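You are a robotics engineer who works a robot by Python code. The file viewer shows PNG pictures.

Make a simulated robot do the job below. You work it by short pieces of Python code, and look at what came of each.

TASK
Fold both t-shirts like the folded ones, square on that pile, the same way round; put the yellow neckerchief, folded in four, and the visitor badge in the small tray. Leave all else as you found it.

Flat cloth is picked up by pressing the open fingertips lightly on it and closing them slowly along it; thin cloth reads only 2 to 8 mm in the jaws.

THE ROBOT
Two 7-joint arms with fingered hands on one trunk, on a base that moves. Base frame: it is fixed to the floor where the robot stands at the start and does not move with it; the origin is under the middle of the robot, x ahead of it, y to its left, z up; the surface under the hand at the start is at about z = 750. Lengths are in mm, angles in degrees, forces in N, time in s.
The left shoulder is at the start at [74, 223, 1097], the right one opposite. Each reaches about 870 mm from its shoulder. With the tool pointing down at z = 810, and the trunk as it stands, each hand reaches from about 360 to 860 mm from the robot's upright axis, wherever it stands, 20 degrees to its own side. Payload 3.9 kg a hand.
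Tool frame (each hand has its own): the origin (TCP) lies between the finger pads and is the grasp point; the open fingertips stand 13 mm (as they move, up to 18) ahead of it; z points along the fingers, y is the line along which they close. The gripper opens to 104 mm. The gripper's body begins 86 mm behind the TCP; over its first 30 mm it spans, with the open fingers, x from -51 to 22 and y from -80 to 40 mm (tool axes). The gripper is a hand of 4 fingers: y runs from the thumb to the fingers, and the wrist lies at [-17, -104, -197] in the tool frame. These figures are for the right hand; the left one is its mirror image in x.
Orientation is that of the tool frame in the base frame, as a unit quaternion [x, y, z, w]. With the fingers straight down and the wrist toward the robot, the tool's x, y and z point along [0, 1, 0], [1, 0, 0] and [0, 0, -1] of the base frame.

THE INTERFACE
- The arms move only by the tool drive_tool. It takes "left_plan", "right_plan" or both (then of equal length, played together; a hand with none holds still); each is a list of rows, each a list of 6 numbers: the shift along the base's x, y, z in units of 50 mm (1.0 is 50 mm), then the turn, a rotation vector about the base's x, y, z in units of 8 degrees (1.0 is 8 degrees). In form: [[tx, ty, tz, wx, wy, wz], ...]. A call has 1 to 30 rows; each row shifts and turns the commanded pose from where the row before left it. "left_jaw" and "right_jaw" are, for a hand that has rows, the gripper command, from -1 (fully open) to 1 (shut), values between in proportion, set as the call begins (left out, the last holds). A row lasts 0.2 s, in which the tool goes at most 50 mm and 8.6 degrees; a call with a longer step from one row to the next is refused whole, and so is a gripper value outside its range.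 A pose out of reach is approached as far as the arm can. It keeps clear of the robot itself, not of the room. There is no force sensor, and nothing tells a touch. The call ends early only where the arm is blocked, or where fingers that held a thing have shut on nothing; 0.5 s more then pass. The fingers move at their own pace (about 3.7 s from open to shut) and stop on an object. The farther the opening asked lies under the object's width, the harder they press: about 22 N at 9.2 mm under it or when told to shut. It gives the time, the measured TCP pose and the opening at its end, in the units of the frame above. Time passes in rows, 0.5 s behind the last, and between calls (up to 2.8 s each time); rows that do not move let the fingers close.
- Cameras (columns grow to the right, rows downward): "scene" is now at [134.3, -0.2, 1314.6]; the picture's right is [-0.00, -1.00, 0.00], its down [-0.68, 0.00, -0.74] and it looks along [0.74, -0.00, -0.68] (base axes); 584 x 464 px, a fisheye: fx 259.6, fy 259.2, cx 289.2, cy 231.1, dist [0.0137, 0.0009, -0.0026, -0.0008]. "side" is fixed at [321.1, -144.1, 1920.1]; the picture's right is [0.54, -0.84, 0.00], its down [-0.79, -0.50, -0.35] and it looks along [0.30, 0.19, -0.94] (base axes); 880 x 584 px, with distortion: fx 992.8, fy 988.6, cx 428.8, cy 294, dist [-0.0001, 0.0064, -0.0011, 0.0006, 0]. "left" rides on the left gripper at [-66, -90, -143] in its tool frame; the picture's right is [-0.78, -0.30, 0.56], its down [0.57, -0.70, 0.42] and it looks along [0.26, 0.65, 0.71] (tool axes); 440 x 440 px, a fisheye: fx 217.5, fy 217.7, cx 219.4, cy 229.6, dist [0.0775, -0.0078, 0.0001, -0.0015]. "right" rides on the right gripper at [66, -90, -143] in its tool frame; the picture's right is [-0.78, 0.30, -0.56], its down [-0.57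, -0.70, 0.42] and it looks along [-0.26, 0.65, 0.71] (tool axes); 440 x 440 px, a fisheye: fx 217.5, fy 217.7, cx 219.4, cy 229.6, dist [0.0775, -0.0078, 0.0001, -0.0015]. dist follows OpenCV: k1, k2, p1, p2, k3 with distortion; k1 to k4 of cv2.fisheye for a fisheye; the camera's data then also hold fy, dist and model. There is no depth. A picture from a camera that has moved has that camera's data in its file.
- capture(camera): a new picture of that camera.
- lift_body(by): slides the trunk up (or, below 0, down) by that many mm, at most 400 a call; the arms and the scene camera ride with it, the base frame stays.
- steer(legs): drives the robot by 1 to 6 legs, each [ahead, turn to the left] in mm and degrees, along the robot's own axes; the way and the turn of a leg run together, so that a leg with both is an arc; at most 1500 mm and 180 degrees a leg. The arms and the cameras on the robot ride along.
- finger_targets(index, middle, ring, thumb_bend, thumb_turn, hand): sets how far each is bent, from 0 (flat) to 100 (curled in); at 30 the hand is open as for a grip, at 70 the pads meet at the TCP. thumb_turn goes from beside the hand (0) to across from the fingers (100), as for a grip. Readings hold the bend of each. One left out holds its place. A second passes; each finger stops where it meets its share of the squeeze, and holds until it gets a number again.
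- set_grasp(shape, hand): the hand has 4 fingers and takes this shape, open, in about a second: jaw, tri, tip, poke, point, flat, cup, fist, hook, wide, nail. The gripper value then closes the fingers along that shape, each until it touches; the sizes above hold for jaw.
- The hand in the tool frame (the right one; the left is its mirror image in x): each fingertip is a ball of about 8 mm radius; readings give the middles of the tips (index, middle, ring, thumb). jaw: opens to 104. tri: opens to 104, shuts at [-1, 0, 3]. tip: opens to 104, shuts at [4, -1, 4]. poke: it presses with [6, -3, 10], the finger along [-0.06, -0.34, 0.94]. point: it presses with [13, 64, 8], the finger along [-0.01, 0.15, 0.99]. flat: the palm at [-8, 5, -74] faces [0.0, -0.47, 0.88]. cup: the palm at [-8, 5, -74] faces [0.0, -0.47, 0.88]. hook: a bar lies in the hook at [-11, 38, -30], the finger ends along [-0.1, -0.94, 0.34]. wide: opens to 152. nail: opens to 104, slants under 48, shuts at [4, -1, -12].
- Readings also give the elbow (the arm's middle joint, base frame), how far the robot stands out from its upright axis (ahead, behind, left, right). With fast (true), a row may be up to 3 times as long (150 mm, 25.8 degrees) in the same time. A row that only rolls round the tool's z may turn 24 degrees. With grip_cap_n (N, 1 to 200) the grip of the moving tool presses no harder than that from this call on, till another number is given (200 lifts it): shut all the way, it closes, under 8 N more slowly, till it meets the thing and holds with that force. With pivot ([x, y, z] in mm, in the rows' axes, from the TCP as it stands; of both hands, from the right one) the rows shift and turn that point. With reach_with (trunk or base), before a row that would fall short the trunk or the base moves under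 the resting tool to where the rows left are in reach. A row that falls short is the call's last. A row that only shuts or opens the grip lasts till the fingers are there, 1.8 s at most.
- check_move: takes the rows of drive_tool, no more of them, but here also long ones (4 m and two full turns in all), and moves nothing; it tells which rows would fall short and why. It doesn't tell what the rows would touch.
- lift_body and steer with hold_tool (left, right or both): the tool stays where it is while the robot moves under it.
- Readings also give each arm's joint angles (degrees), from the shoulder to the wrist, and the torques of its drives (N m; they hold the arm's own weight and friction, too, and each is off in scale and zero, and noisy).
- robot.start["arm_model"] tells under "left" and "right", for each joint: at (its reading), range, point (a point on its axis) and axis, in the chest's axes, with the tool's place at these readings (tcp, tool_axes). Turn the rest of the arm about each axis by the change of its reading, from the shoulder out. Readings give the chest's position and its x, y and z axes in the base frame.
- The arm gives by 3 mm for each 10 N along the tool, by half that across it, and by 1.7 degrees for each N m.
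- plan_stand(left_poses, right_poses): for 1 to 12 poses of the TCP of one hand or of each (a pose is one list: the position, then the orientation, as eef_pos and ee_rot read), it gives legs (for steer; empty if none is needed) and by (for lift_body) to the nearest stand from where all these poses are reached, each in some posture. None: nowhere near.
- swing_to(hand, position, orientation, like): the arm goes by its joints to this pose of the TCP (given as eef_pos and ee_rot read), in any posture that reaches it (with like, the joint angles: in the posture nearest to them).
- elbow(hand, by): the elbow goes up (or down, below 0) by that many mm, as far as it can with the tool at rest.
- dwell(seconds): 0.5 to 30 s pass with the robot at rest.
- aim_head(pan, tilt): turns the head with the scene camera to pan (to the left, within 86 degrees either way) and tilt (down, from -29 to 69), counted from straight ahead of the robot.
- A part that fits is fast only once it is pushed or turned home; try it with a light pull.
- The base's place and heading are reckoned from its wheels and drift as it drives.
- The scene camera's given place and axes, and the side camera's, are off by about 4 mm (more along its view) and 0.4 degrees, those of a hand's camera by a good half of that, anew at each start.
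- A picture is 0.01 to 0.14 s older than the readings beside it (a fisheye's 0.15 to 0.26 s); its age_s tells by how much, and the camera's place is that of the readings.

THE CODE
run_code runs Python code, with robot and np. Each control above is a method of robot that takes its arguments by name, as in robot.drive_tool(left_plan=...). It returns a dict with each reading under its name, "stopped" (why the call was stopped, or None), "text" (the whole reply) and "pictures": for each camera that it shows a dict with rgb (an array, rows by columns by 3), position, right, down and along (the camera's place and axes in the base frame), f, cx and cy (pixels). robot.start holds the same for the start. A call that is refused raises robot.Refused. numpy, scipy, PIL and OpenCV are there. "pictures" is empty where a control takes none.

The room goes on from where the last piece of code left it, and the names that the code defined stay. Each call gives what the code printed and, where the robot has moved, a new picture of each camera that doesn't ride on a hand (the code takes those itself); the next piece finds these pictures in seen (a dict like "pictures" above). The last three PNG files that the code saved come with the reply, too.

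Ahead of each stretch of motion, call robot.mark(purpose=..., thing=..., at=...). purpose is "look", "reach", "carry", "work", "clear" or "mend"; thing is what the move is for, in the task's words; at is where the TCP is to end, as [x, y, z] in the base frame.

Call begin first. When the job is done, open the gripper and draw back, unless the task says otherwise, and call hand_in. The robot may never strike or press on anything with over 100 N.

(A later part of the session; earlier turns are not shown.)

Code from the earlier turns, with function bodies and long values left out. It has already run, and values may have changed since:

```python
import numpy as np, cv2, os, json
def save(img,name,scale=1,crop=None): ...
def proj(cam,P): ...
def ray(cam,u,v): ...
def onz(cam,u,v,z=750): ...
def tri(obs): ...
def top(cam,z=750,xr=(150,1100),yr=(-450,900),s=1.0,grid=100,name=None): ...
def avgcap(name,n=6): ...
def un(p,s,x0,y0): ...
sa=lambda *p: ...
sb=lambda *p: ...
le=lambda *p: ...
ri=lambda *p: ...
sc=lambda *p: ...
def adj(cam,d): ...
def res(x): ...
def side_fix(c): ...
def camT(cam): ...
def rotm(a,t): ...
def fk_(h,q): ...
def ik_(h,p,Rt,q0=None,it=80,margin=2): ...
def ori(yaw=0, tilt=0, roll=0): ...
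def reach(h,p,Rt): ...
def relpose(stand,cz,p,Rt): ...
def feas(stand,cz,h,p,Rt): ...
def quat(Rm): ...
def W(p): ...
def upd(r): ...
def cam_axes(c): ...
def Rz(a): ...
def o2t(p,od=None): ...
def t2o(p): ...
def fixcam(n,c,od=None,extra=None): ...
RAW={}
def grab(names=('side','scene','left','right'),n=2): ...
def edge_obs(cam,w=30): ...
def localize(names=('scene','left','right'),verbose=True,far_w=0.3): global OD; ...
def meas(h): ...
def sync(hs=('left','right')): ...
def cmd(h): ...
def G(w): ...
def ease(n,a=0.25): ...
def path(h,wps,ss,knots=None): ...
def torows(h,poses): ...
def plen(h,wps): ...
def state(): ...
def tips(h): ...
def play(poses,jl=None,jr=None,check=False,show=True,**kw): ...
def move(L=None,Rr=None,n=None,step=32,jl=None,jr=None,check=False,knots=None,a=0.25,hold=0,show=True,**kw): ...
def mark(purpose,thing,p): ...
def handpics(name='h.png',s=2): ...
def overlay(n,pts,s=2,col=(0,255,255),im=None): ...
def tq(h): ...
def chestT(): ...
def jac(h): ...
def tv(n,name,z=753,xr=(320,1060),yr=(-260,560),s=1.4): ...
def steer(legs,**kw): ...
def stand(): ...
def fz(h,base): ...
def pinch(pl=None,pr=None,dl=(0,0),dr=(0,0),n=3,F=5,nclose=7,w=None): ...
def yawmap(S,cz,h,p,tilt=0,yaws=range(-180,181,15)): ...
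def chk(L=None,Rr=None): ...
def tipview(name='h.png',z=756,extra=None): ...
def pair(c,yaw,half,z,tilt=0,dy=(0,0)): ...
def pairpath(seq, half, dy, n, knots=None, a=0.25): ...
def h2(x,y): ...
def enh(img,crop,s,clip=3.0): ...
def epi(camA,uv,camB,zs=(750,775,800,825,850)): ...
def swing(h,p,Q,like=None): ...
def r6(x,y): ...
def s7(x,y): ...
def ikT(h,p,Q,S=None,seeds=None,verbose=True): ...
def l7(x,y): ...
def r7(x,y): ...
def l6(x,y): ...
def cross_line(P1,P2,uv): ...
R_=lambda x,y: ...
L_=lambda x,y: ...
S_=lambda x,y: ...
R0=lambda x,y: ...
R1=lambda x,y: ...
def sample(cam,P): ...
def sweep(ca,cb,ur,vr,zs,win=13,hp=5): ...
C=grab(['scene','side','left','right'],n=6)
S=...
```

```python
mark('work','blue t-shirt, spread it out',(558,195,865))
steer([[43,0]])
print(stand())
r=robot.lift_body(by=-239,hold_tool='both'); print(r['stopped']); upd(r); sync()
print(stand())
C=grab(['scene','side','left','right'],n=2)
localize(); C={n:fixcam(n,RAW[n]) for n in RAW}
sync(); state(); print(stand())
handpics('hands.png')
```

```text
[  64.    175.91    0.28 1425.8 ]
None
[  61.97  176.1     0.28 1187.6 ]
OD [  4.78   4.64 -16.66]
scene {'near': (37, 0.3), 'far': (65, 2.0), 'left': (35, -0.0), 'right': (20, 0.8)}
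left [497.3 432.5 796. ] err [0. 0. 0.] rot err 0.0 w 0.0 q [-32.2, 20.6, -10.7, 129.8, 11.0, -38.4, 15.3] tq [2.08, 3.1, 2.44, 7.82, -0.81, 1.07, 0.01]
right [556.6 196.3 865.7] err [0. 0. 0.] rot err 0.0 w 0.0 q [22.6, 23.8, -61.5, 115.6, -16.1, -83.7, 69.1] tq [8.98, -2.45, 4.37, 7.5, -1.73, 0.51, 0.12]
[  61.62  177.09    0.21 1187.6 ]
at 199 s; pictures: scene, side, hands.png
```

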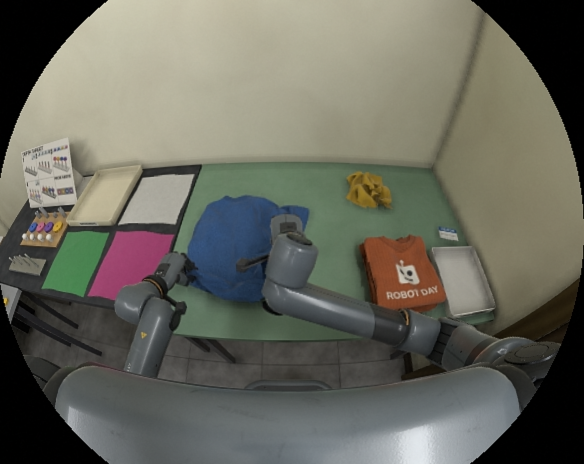

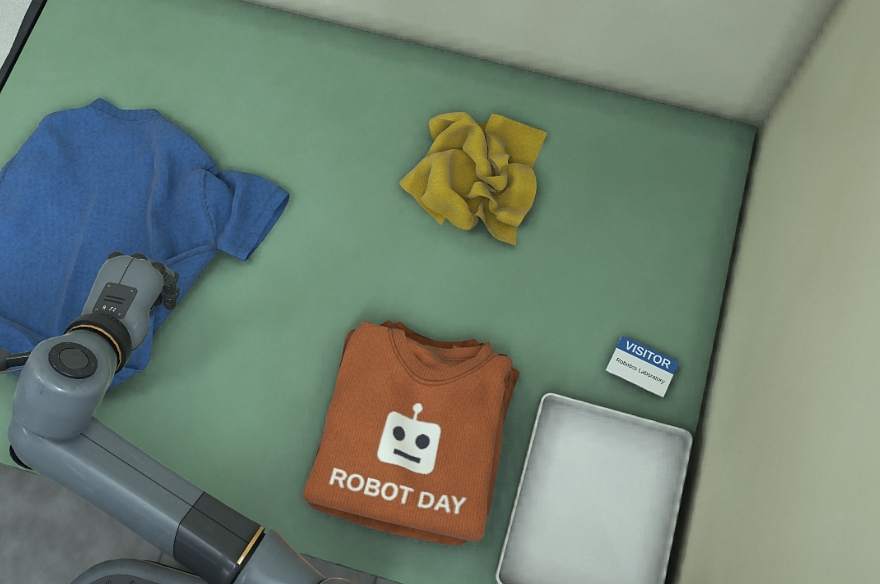

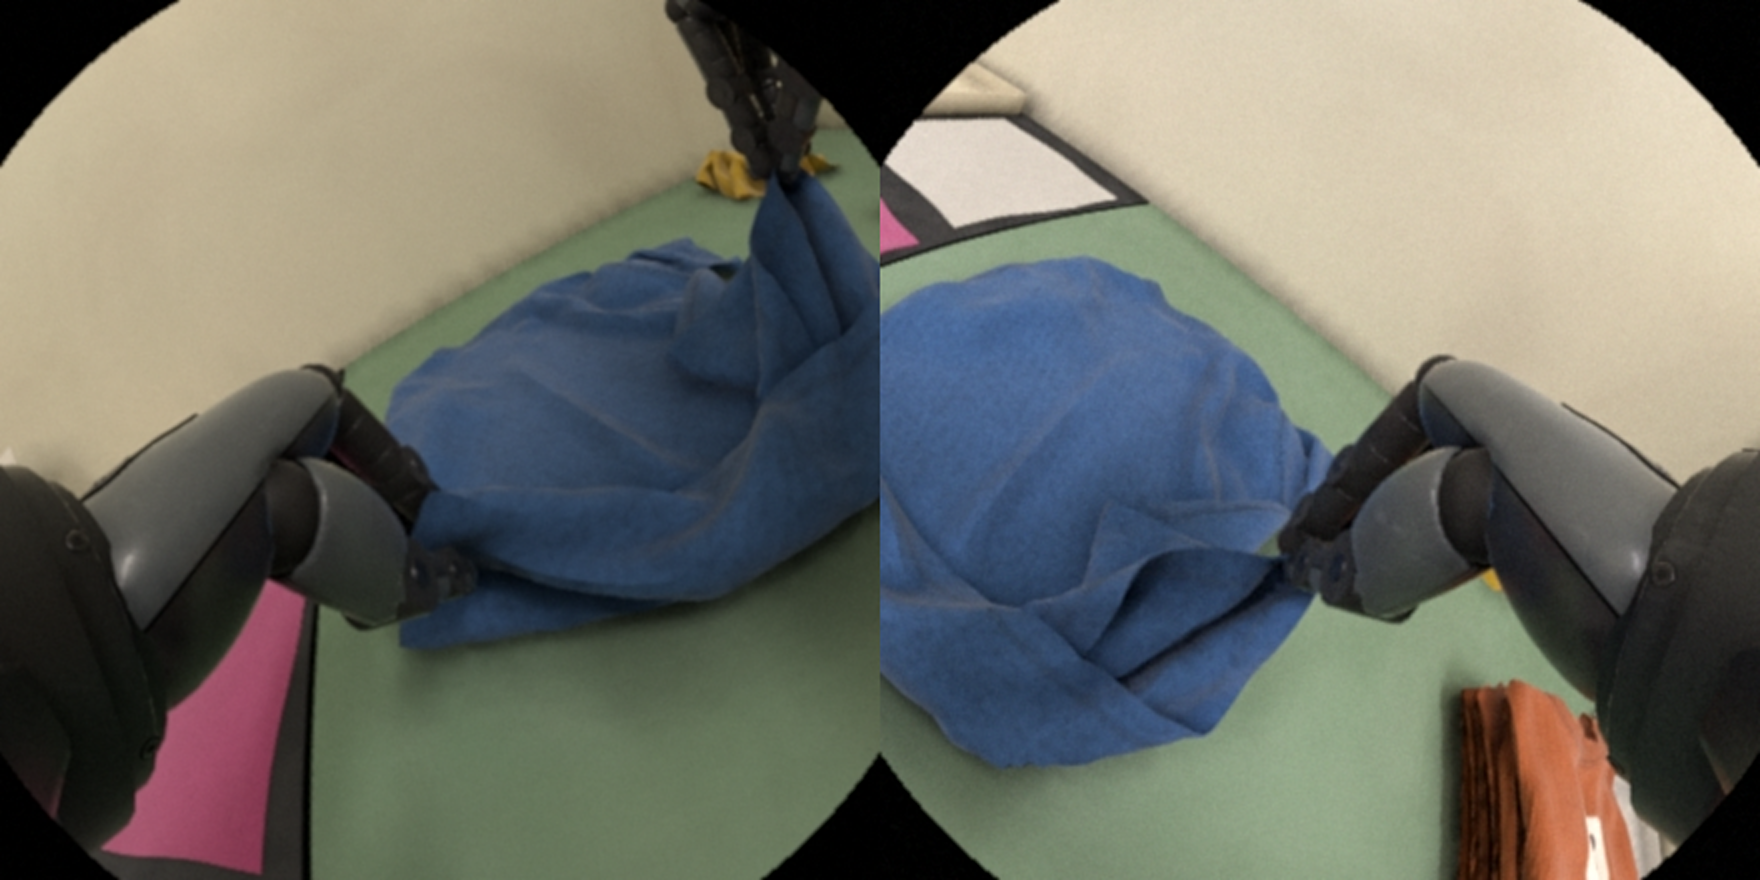

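```python
L=[((560,400,940),ori(-8,18,-5)),((650,345,1130),ori(-18,24)),((703,300,1290),ori(-25,30))]
Rr=[((548,150,950),ori(2,12)),((555,110,1130),ori(3,14)),((557,92,1290),ori(5,18))]
mark('work','blue t-shirt, spread it out',(630,196,1290))
if chk(L,Rr):
    move(L,Rr,n=18,hold=3)
    C=grab(['scene','side','left','right'],n=2)
    handpics('hands.png')
    save(C['scene']['rgb'],'sc.png',2)
```

```text
every row is in reach
left [ 702.6  300.1 1289.2] err [-0.4  0.1 -0.8] rot err 0.3 w 0.0 q [58.4, 32.1, -7.4, 110.9, 40.7, -87.7, 20.1] tq [16.93, 5.66, 4.92, 3.15, -0.81, 1.12, 0.05]
right [ 557.1   91.7 1289.7] err [ 0.1 -0.3 -0.3] rot err 0.3 w 0.0 q [75.4, 54.8, -27.3, 132.3, 58.8, -110.0, 68.0] tq [11.56, 3.21, 6.26, -1.2, -1.58, 0.44, 0.04]
at 204 s; pictures: scene, side, hands.png, sc.png
```

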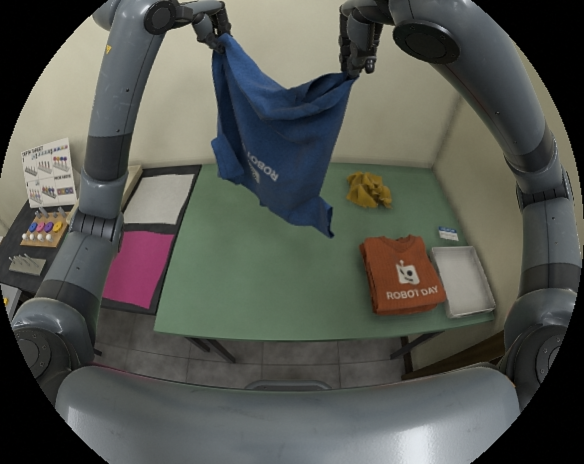

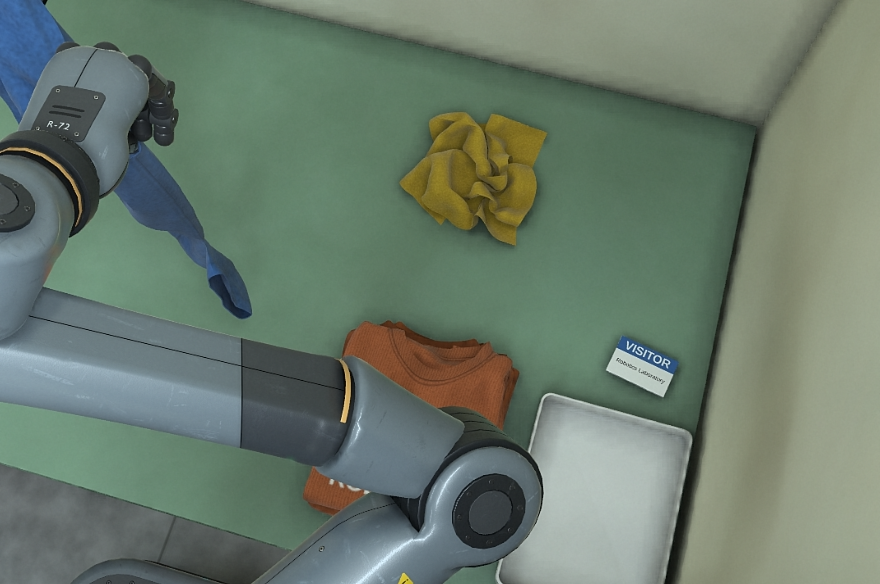

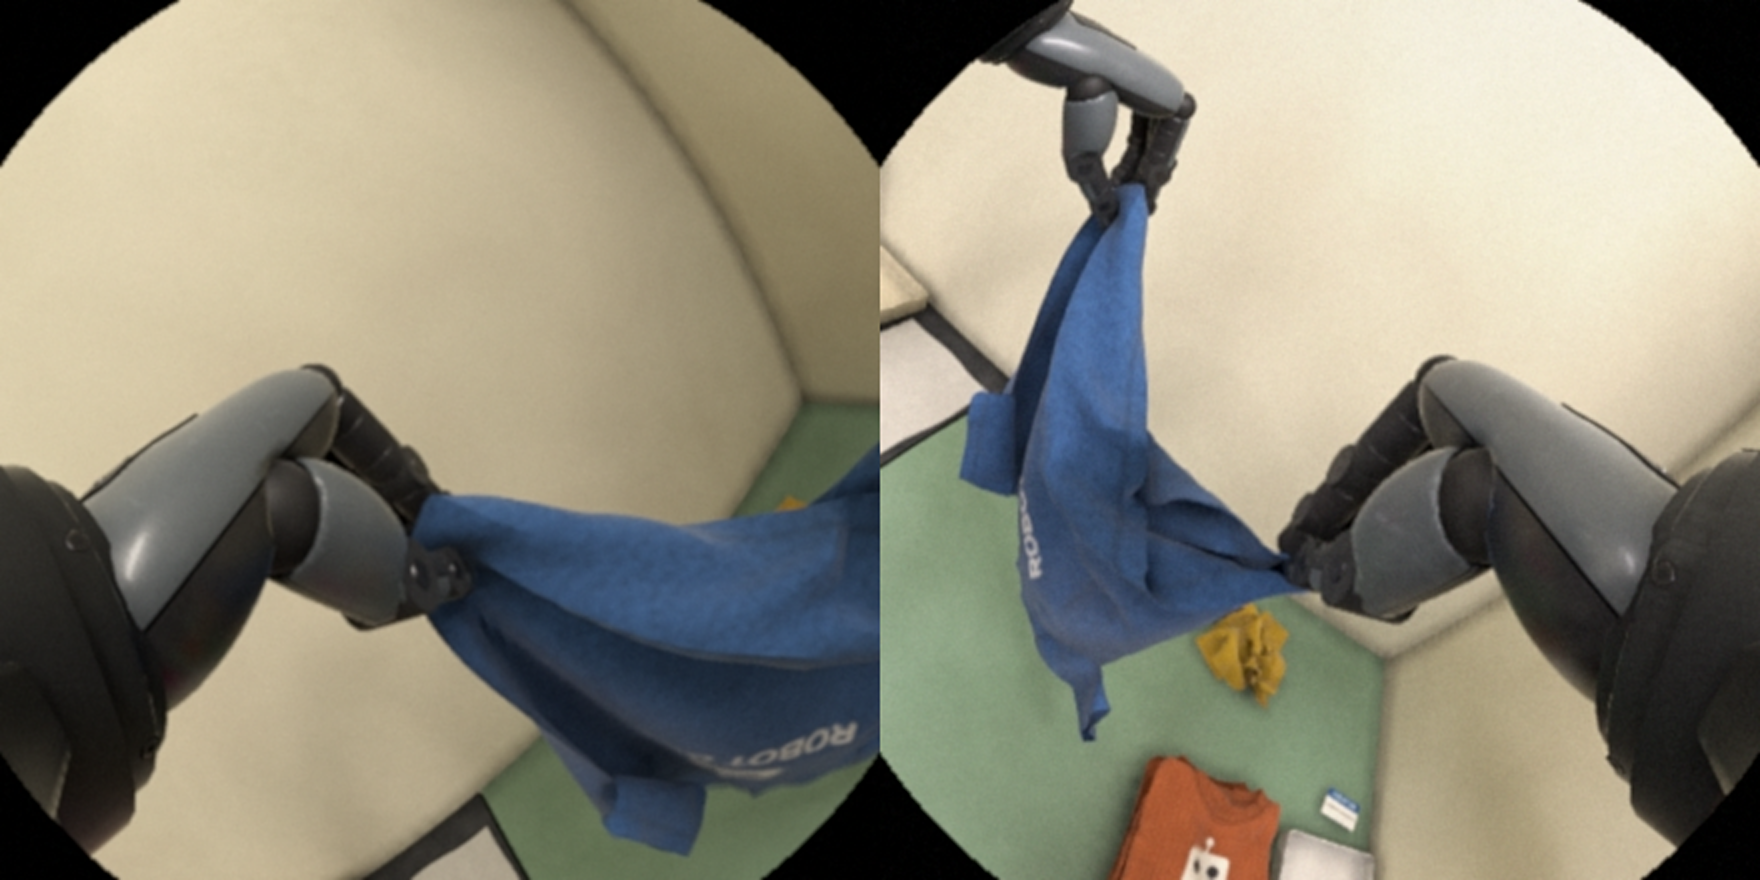

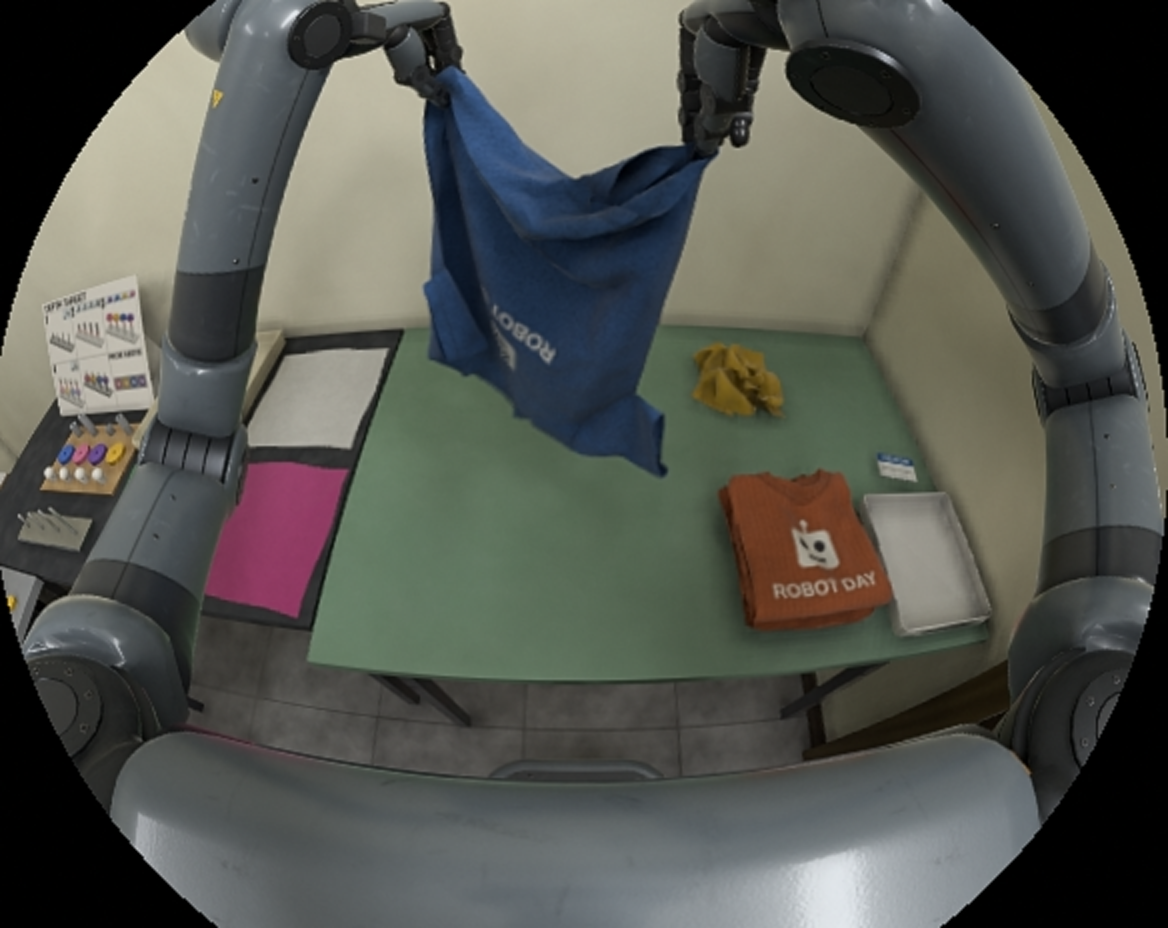

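```python
C=grab(['scene','side','left','right'],n=2)
save(enh(C['scene']['rgb'],(190,10,390,250),5),'sc.png')
save(enh(C['right']['rgb'],(20,70,240,390),4),'r.png')
save(enh(C['left']['rgb'],(190,200,440,440),4),'l.png')
```

```text
at 206 s; pictures: sc.png, r.png, l.png
```

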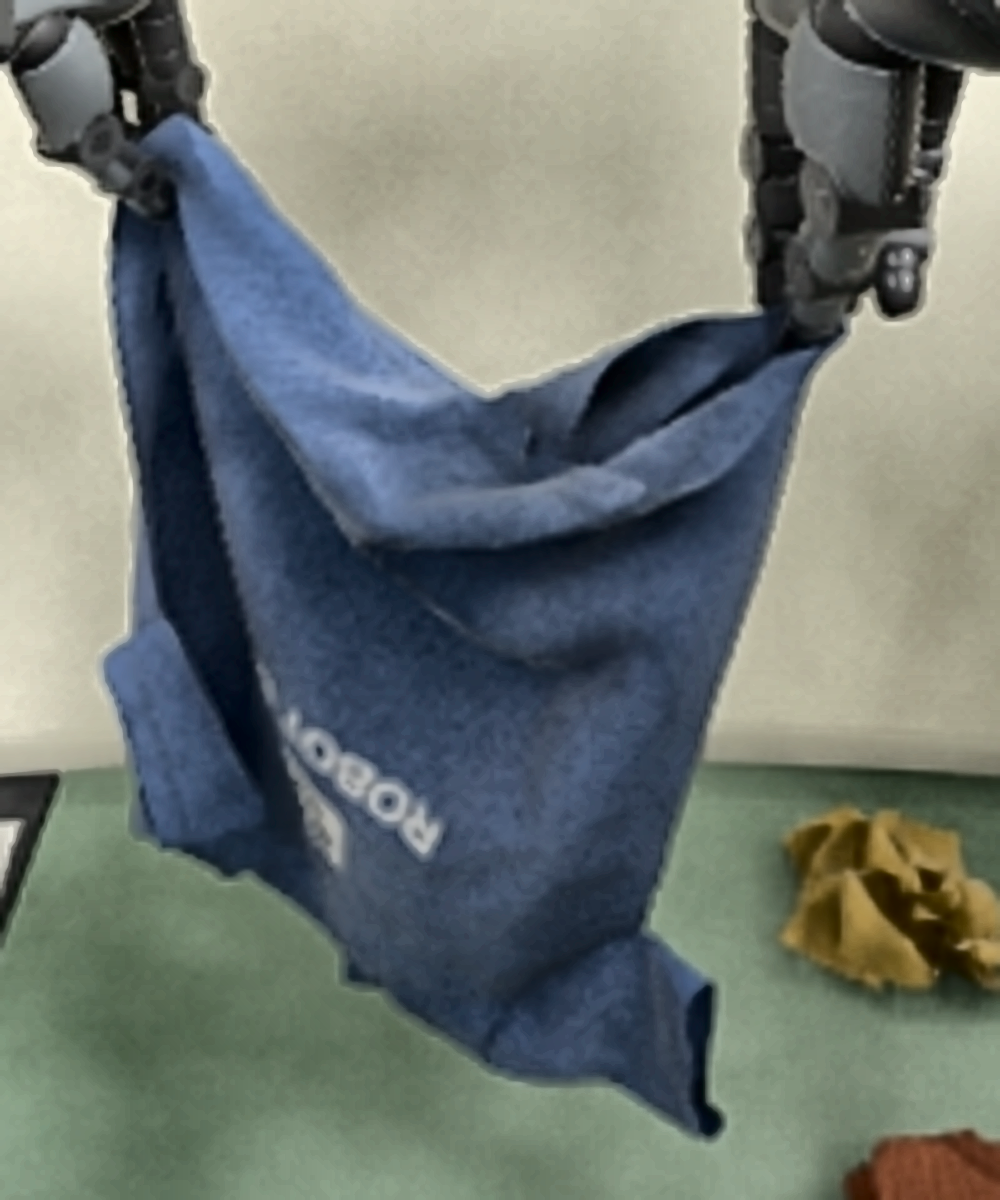

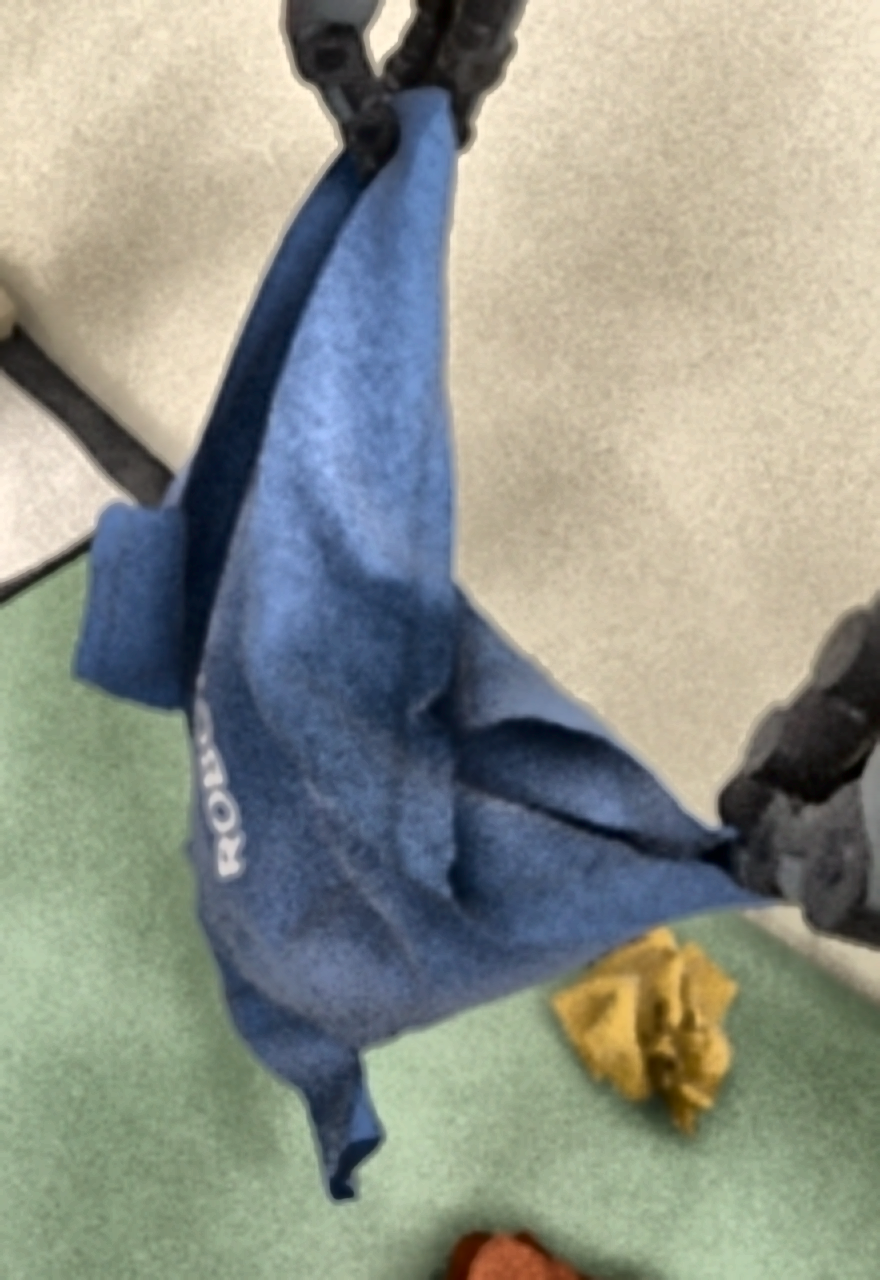

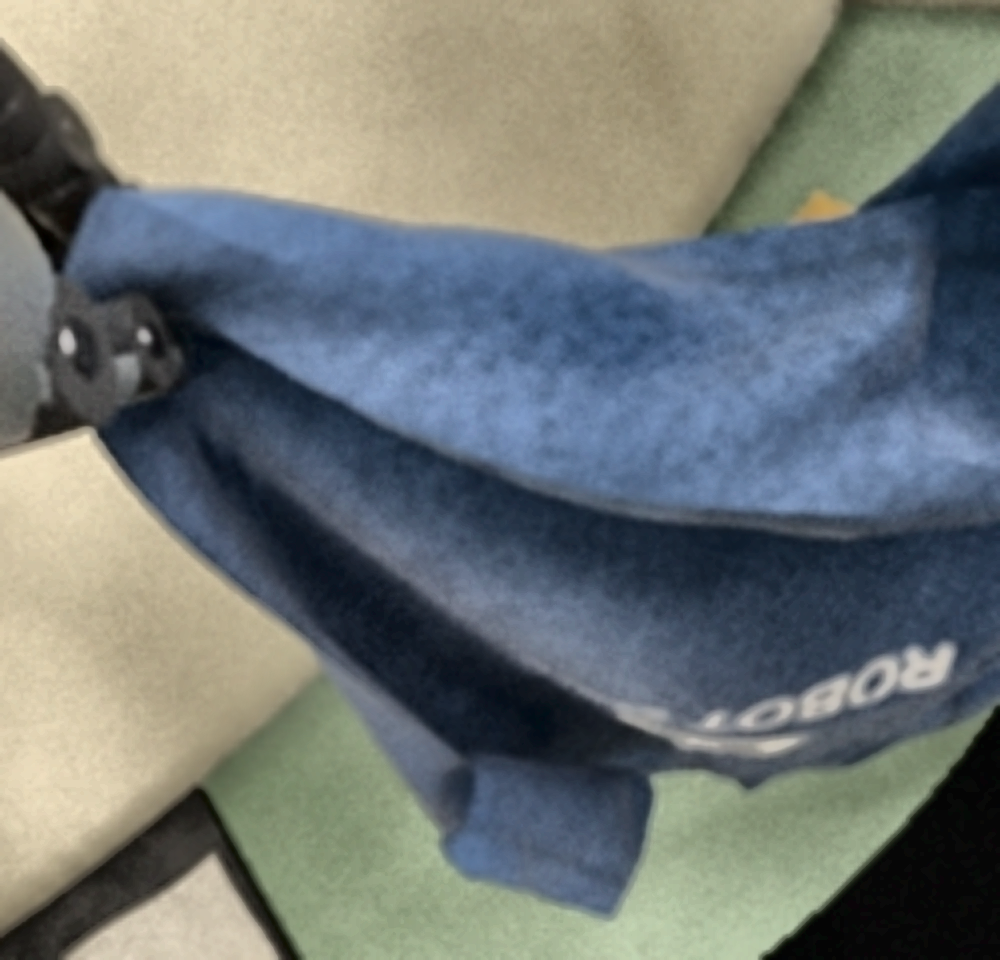

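```python
Sx=lambda x,y:(C['scene'],x/5+190,y/5+10)
Rx=lambda x,y:(C['right'],x/4+20,y/4+70)
Lx=lambda x,y:(C['left'],x/4+190,y/4+200)
pl=meas('left')[0]; pr=meas('right')[0]
for nm,o in (('V',[Sx(490,398),Rx(456,580)]),('notch',[Sx(530,440),Rx(430,705)]),('front',[Sx(640,490),Rx(448,890)]),('R',[Sx(430,850),Rx(228,878),Lx(945,660)]),
             ('neckR',[Sx(352,980),Rx(190,850),Lx(750,788)]),('slvR tip',[Sx(708,1136),Rx(340,1197)]),('slvR low',[Sx(712,985),Rx(380,1135)]),('armpitR',[Sx(645,928),Rx(360,1048)]),
             ('slvL a',[Sx(108,660),Rx(108,505),Lx(445,850)]),('slvL b',[Sx(150,845),Rx(75,675),Lx(612,912)]),('shR',[Sx(490,1062),Rx(240,1040)])):
    p,e=tri(o); print(nm,np.round(p),np.round(e,1),'dl %.0f dr %.0f'%(np.linalg.norm(p-pl),np.linalg.norm(p-pr)))
```

```text
V [ 633.  182. 1219.] [2.8 2.8] dl 154 dr 137
notch [ 584.  166. 1221.] [1.1 1.1] dl 192 dr 104
front [ 537.  135. 1226.] [1.2 1.2] dl 242 dr 79
R [ 612.  205. 1021.] [1.2 1.  1.8] dl 299 dr 297
neckR [692. 261. 854.] [1.4 1.5 1. ] dl 437 dr 487
slvR tip [558.  74. 885.] [0. 0.] dl 485 dr 405
slvR low [566.  84. 984.] [0.5 0.5] dl 398 dr 306
armpitR [595. 112. 991.] [0.9 0.9] dl 369 dr 302
slvL a [ 682.  356. 1081.] [2.4 2.6 1.3] dl 217 dr 359
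slvL b [659. 342. 987.] [3.4 1.  2.5] dl 308 dr 406
shR [602. 172. 887.] [8.3 8.3] dl 434 dr 413
at 206 s; pictures: none, as the robot has not moved
```

```python
def pr2(cu,cv,yaw,half,z):
    d=np.array([-np.sin(np.radians(yaw)),np.cos(np.radians(yaw))])*half
    return (cu+d[0],cv+d[1],z),(cu-d[0],cv-d[1],z)
a1,b1=pr2(645,135,-62,138,1265); a2,b2=pr2(660,70,-90,146,1235)
L=[(a1,ori(-45,30)),(a2,ori(-62,30))]
Rr=[(b1,ori(2,10)),(b2,ori(0,5))]
mark('work','blue t-shirt, spread it out',(660,70,1235))
print(a1,b1,a2,b2)
ok=chk(L,Rr)
ok2=chk(L+[((806,280,1030),ori(-55,20)),((806,500,795),ori(-40,10))],Rr+[((514,280,1030),ori(15,5)),((514,500,795),ori(35,10))])
if ok:
    move(L,Rr,n=12,hold=3)
    C=grab(['scene','side','left','right'],n=1)
    handpics('hands.png')
    save(C['scene']['rgb'],'sc.png',2)
```

```text
(np.float64(766.8467678145319), np.float64(199.78707566445294), 1265) (np.float64(523.1532321854681), np.float64(70.21292433554706), 1265) (np.float64(806.0), np.float64(70.00000000000001), 1235) (np.float64(514.0), np.float64(69.99999999999999), 1235)
every row is in reach
every row is in reach
left [ 806.4   70.3 1233.9] err [ 0.4  0.3 -1.1] rot err 0.2 w 0.0 q [84.1, 11.2, -15.3, 52.6, 67.7, -64.3, -23.8] tq [21.32, 6.17, 3.99, 6.46, -0.23, 1.09, 0.09]
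right [ 514.8   70.  1234.3] err [ 0.8  0.  -0.7] rot err 0.3 w 0.0 q [80.9, 72.3, -34.9, 138.6, 81.8, -103.5, 80.5] tq [10.64, 2.62, 6.11, -2.86, -1.65, 0.14, 0.07]
at 210 s; pictures: scene, side, hands.png, sc.png
```

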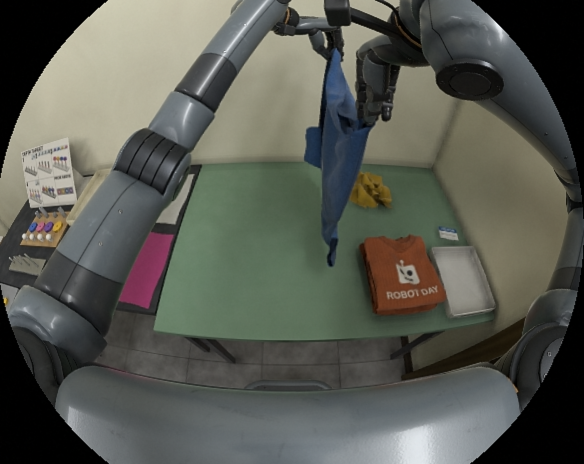

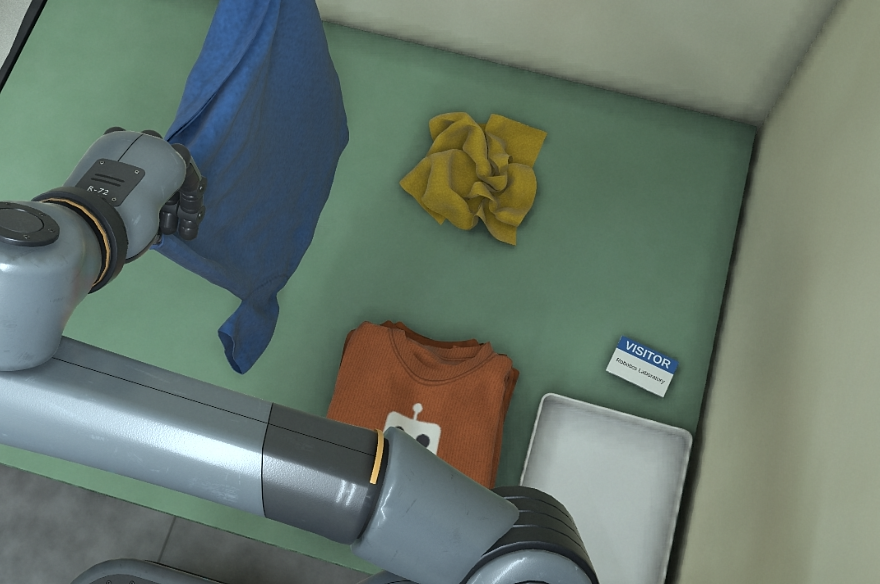

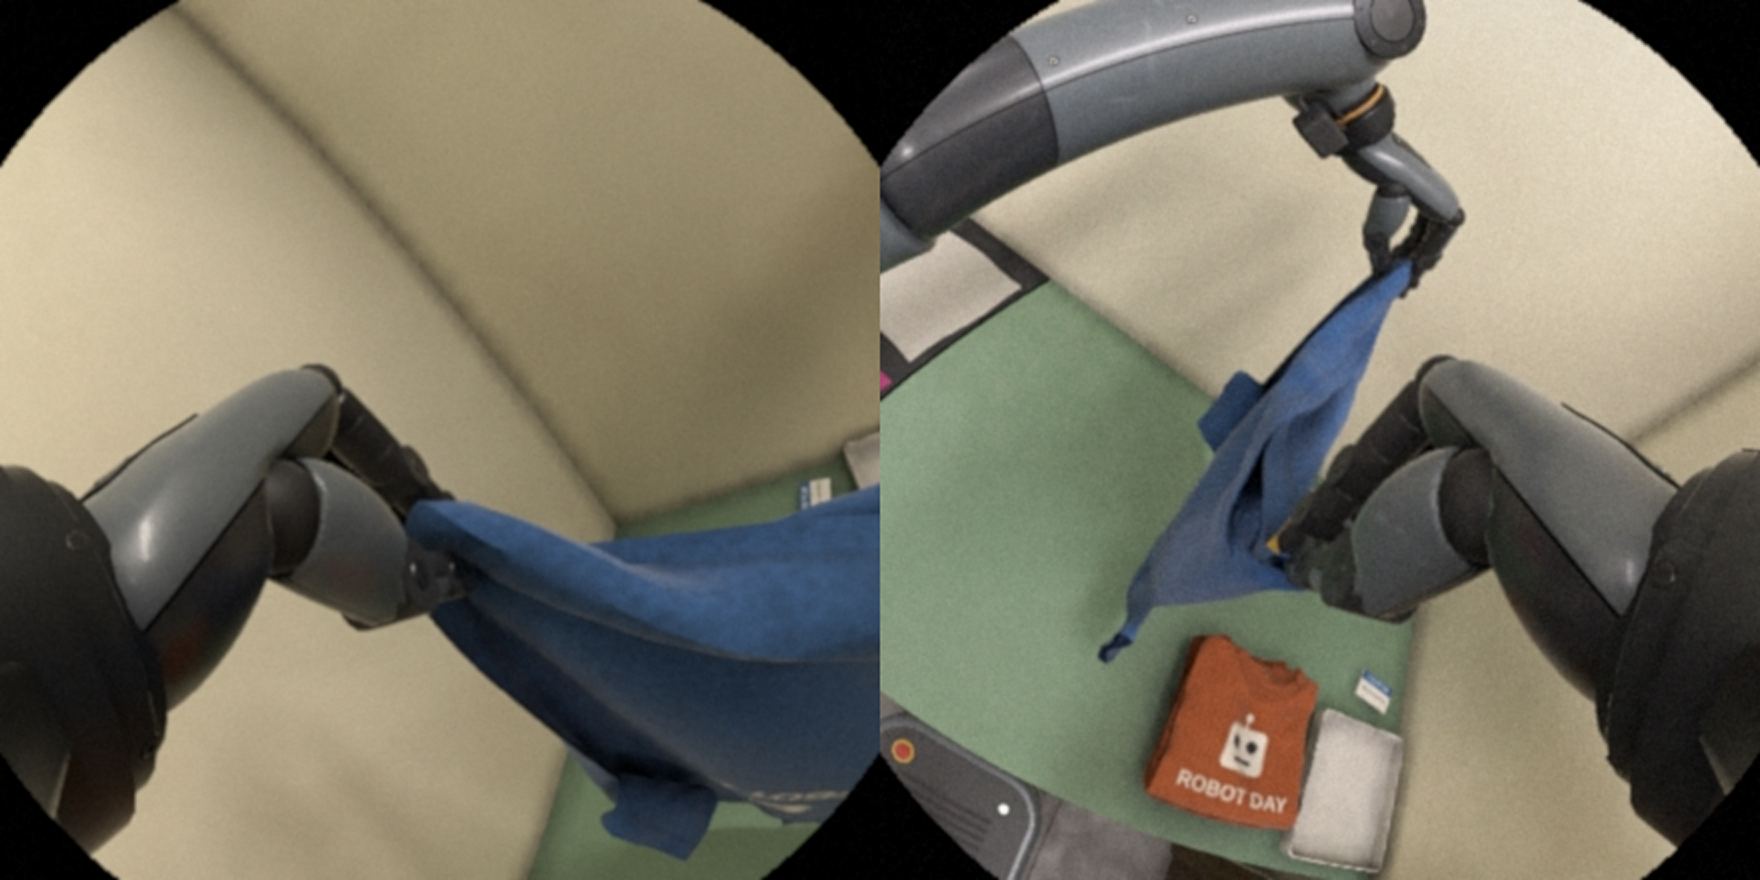

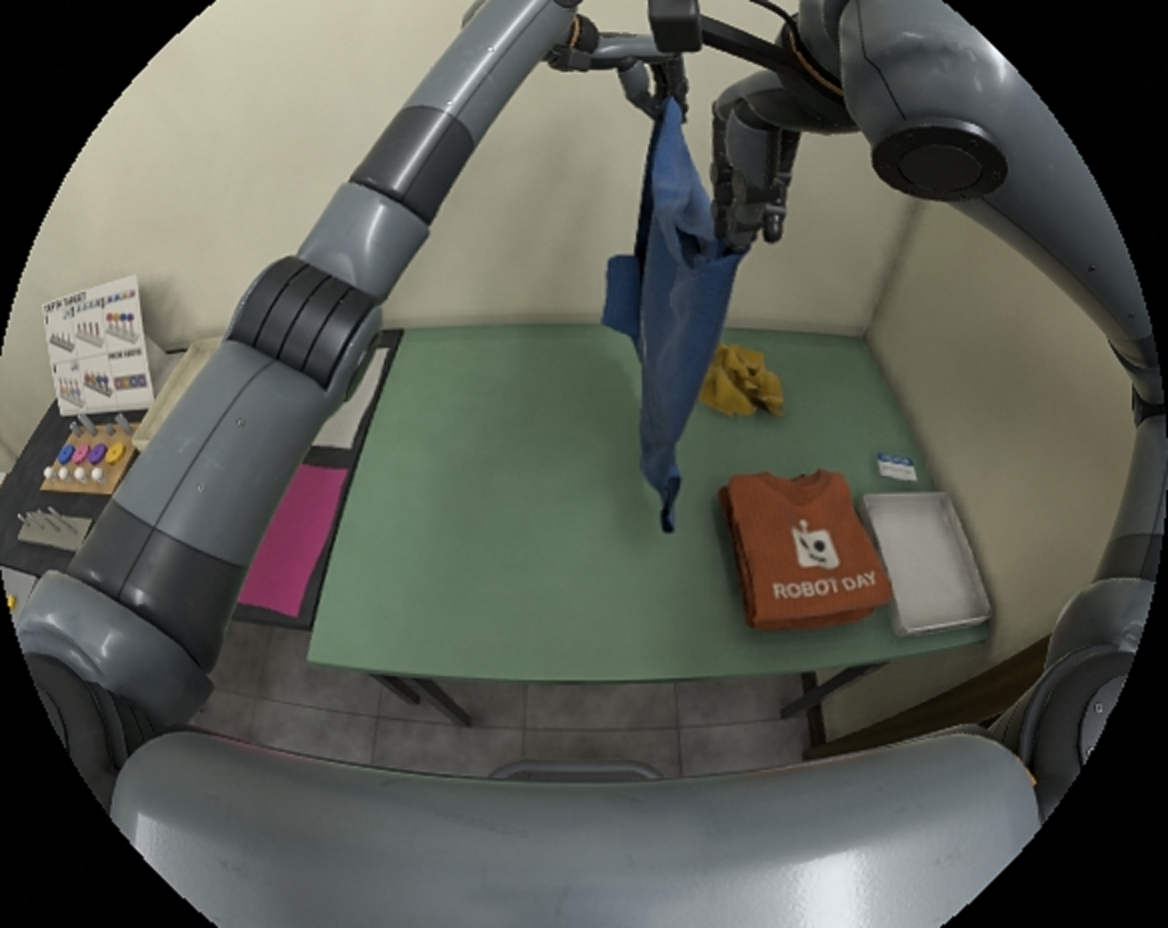

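```python
seq=[(28,1218,147,-62,30,0,5),(45,1170,148,-60,28,2,5),(270,975,150,-52,20,16,5),(450,820,151,-42,12,32,8),(492,786,152,-40,10,36,10)]
L=[((660+h,v,z),ori(yl,tl)) for v,z,h,yl,tl,yr,tr in seq]
Rr=[((660-h,v,z),ori(yr,tr)) for v,z,h,yl,tl,yr,tr in seq]
mark('work','blue t-shirt, lay it flat',(660,492,786))
if chk(L,Rr):
    move(L,Rr,n=26,hold=0)
    C=grab(['scene','side','left','right'],n=2)
    handpics('hands.png')
    save(C['scene']['rgb'],'sc.png',2)
```

```text
right hand would fall short: row 2, 3 (row 2: joint 4, 6 at its end (1 is at the shoulder); short by 18.0 mm and 1.0 degrees; another posture of the arm reaches the last pose; with reach_with the robot looks for a place from which the rows are in reach)
at 210 s; pictures: scene, side
```

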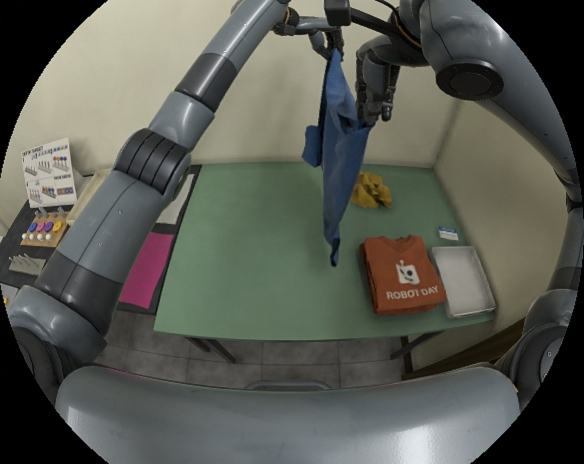

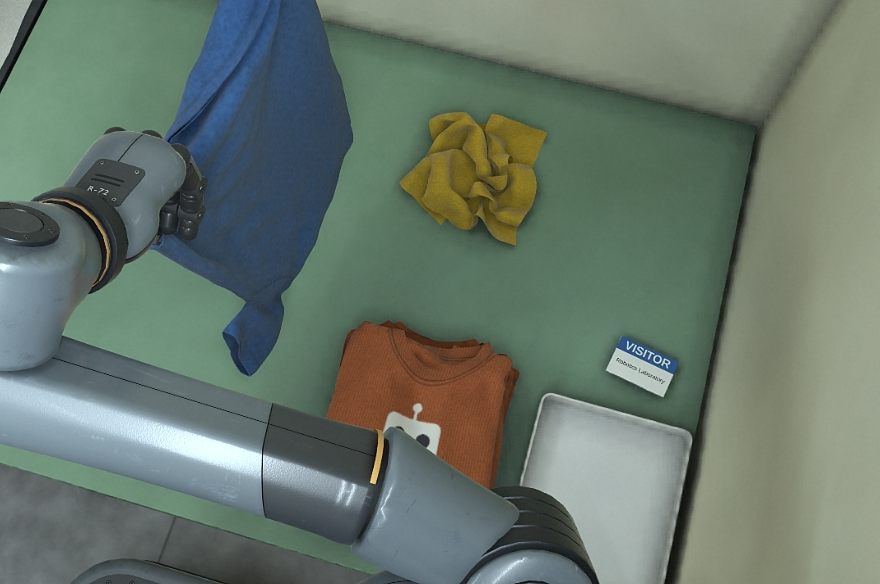

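```python
seq=[(666,30,1218,147,-62,30,-4,-10),(666,46,1170,148,-60,28,-2,-12),(662,270,975,150,-52,20,16,0),(660,450,820,151,-42,12,32,8),(660,492,786,152,-40,10,36,10)]
L=[((c+h,v,z),ori(yl,tl)) for c,v,z,h,yl,tl,yr,tr in seq]
Rr=[((c-h,v,z),ori(yr,tr)) for c,v,z,h,yl,tl,yr,tr in seq]
if chk(L,Rr):
    move(L,Rr,n=27,hold=0)
    C=grab(['scene','side','left','right'],n=2)
    handpics('hands.png')
    save(C['scene']['rgb'],'sc.png',2)
```

```text
every row is in reach
left [811.  489.1 787.6] err [-1.  -2.9  1.6] rot err 0.4 w 0.0 q [59.3, 28.7, -22.2, 18.4, 87.2, -51.8, -68.4] tq [21.28, 7.71, 2.31, 5.45, 0.09, 0.3, 0.0]
right [508.1 492.  785.6] err [ 0.1 -0.  -0.4] rot err 0.0 w 0.0 q [68.9, -6.1, -100.0, 70.6, 16.5, -53.2, 90.6] tq [11.95, -2.23, 7.13, 3.36, -1.35, 0.28, 0.06]
at 218 s; pictures: scene, side, hands.png, sc.png
```

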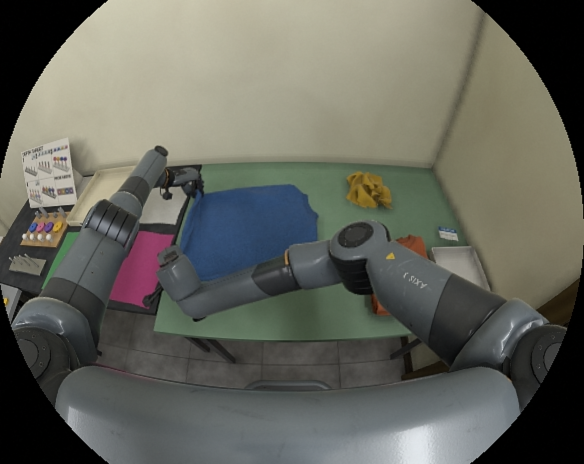

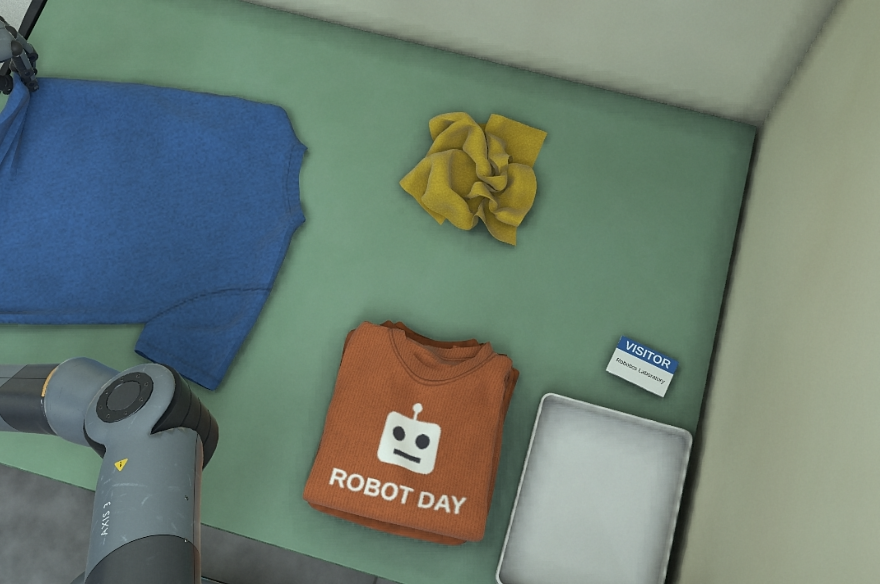

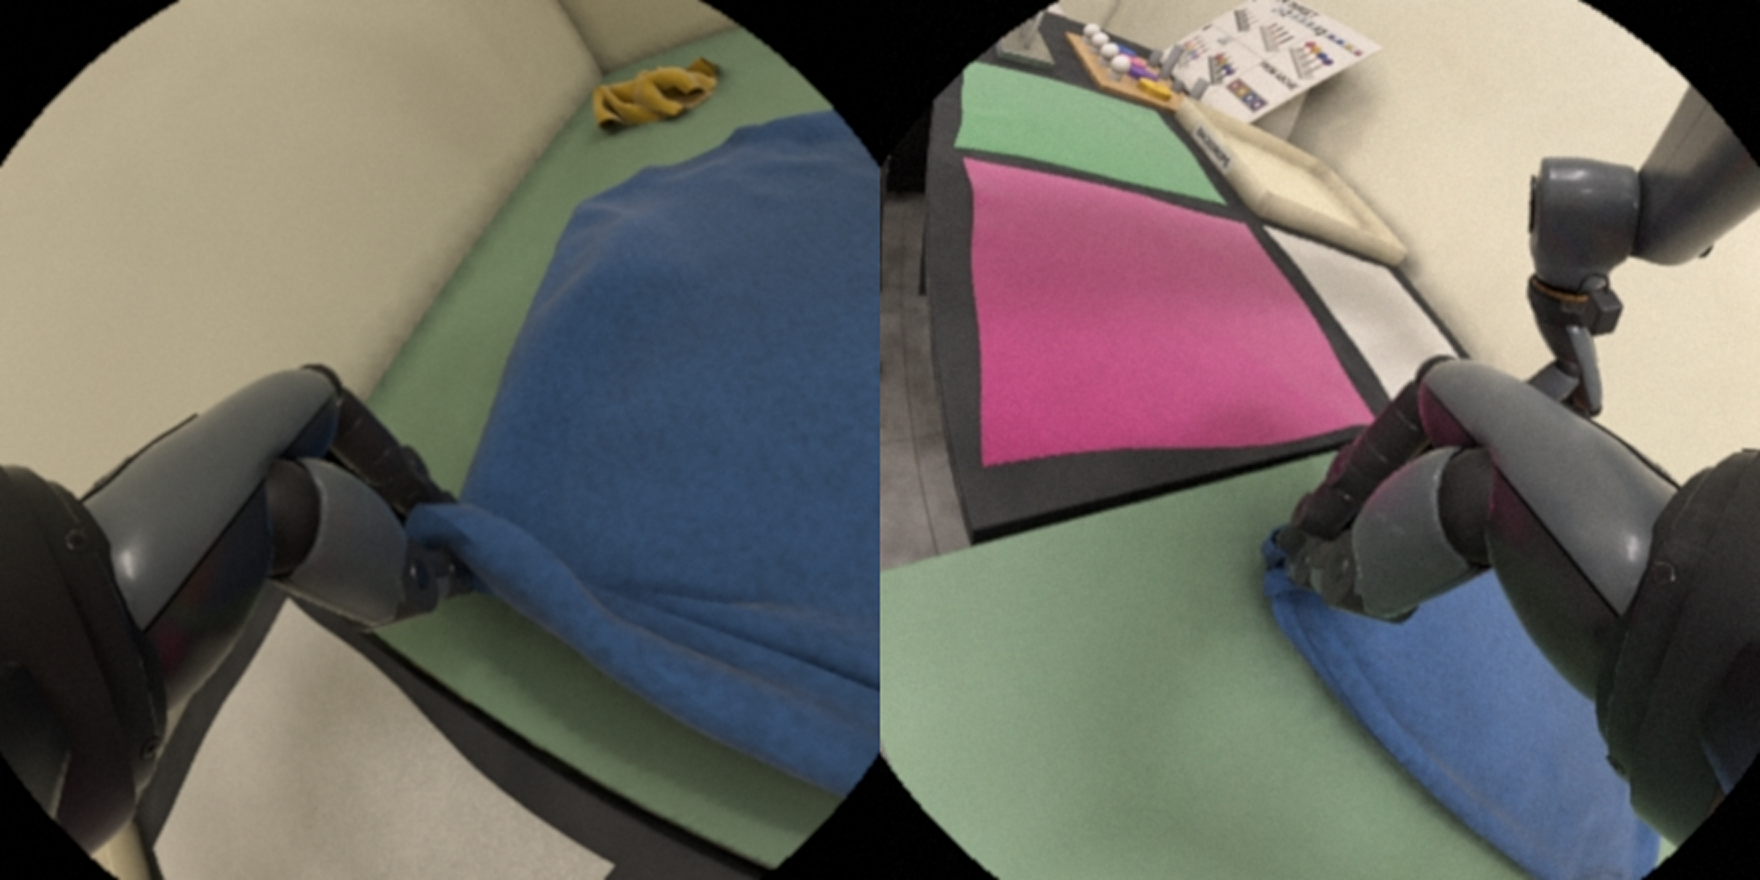

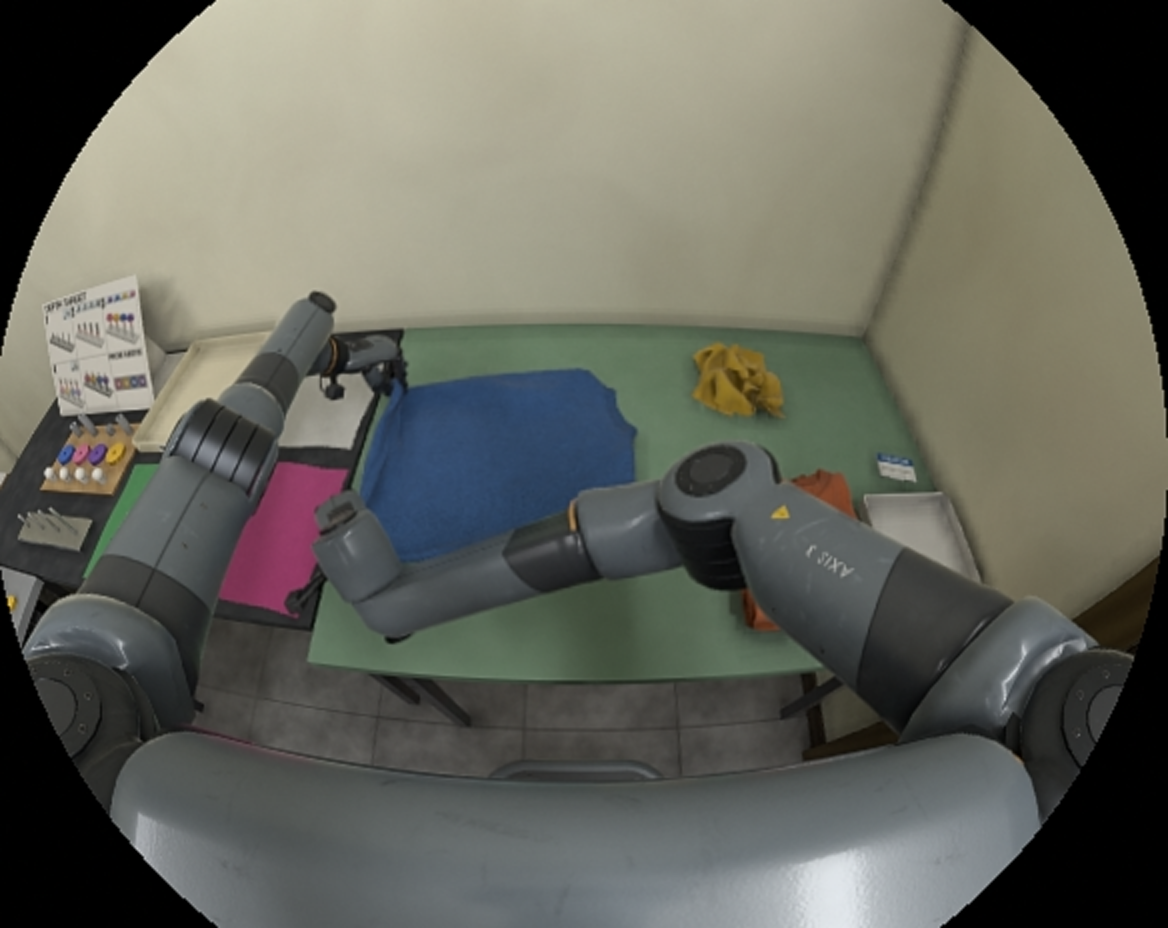

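```python
C=grab(['scene','side','left','right'],n=4)
tv('side','a.png',z=754,xr=(340,960),yr=(-60,580),s=1.6)
tv('scene','b.png',z=756,xr=(340,960),yr=(-60,580),s=1.6)
tv('left','c.png',z=756,xr=(340,960),yr=(-60,580),s=1.6)
```

```text
at 218 s; pictures: a.png, b.png, c.png
```

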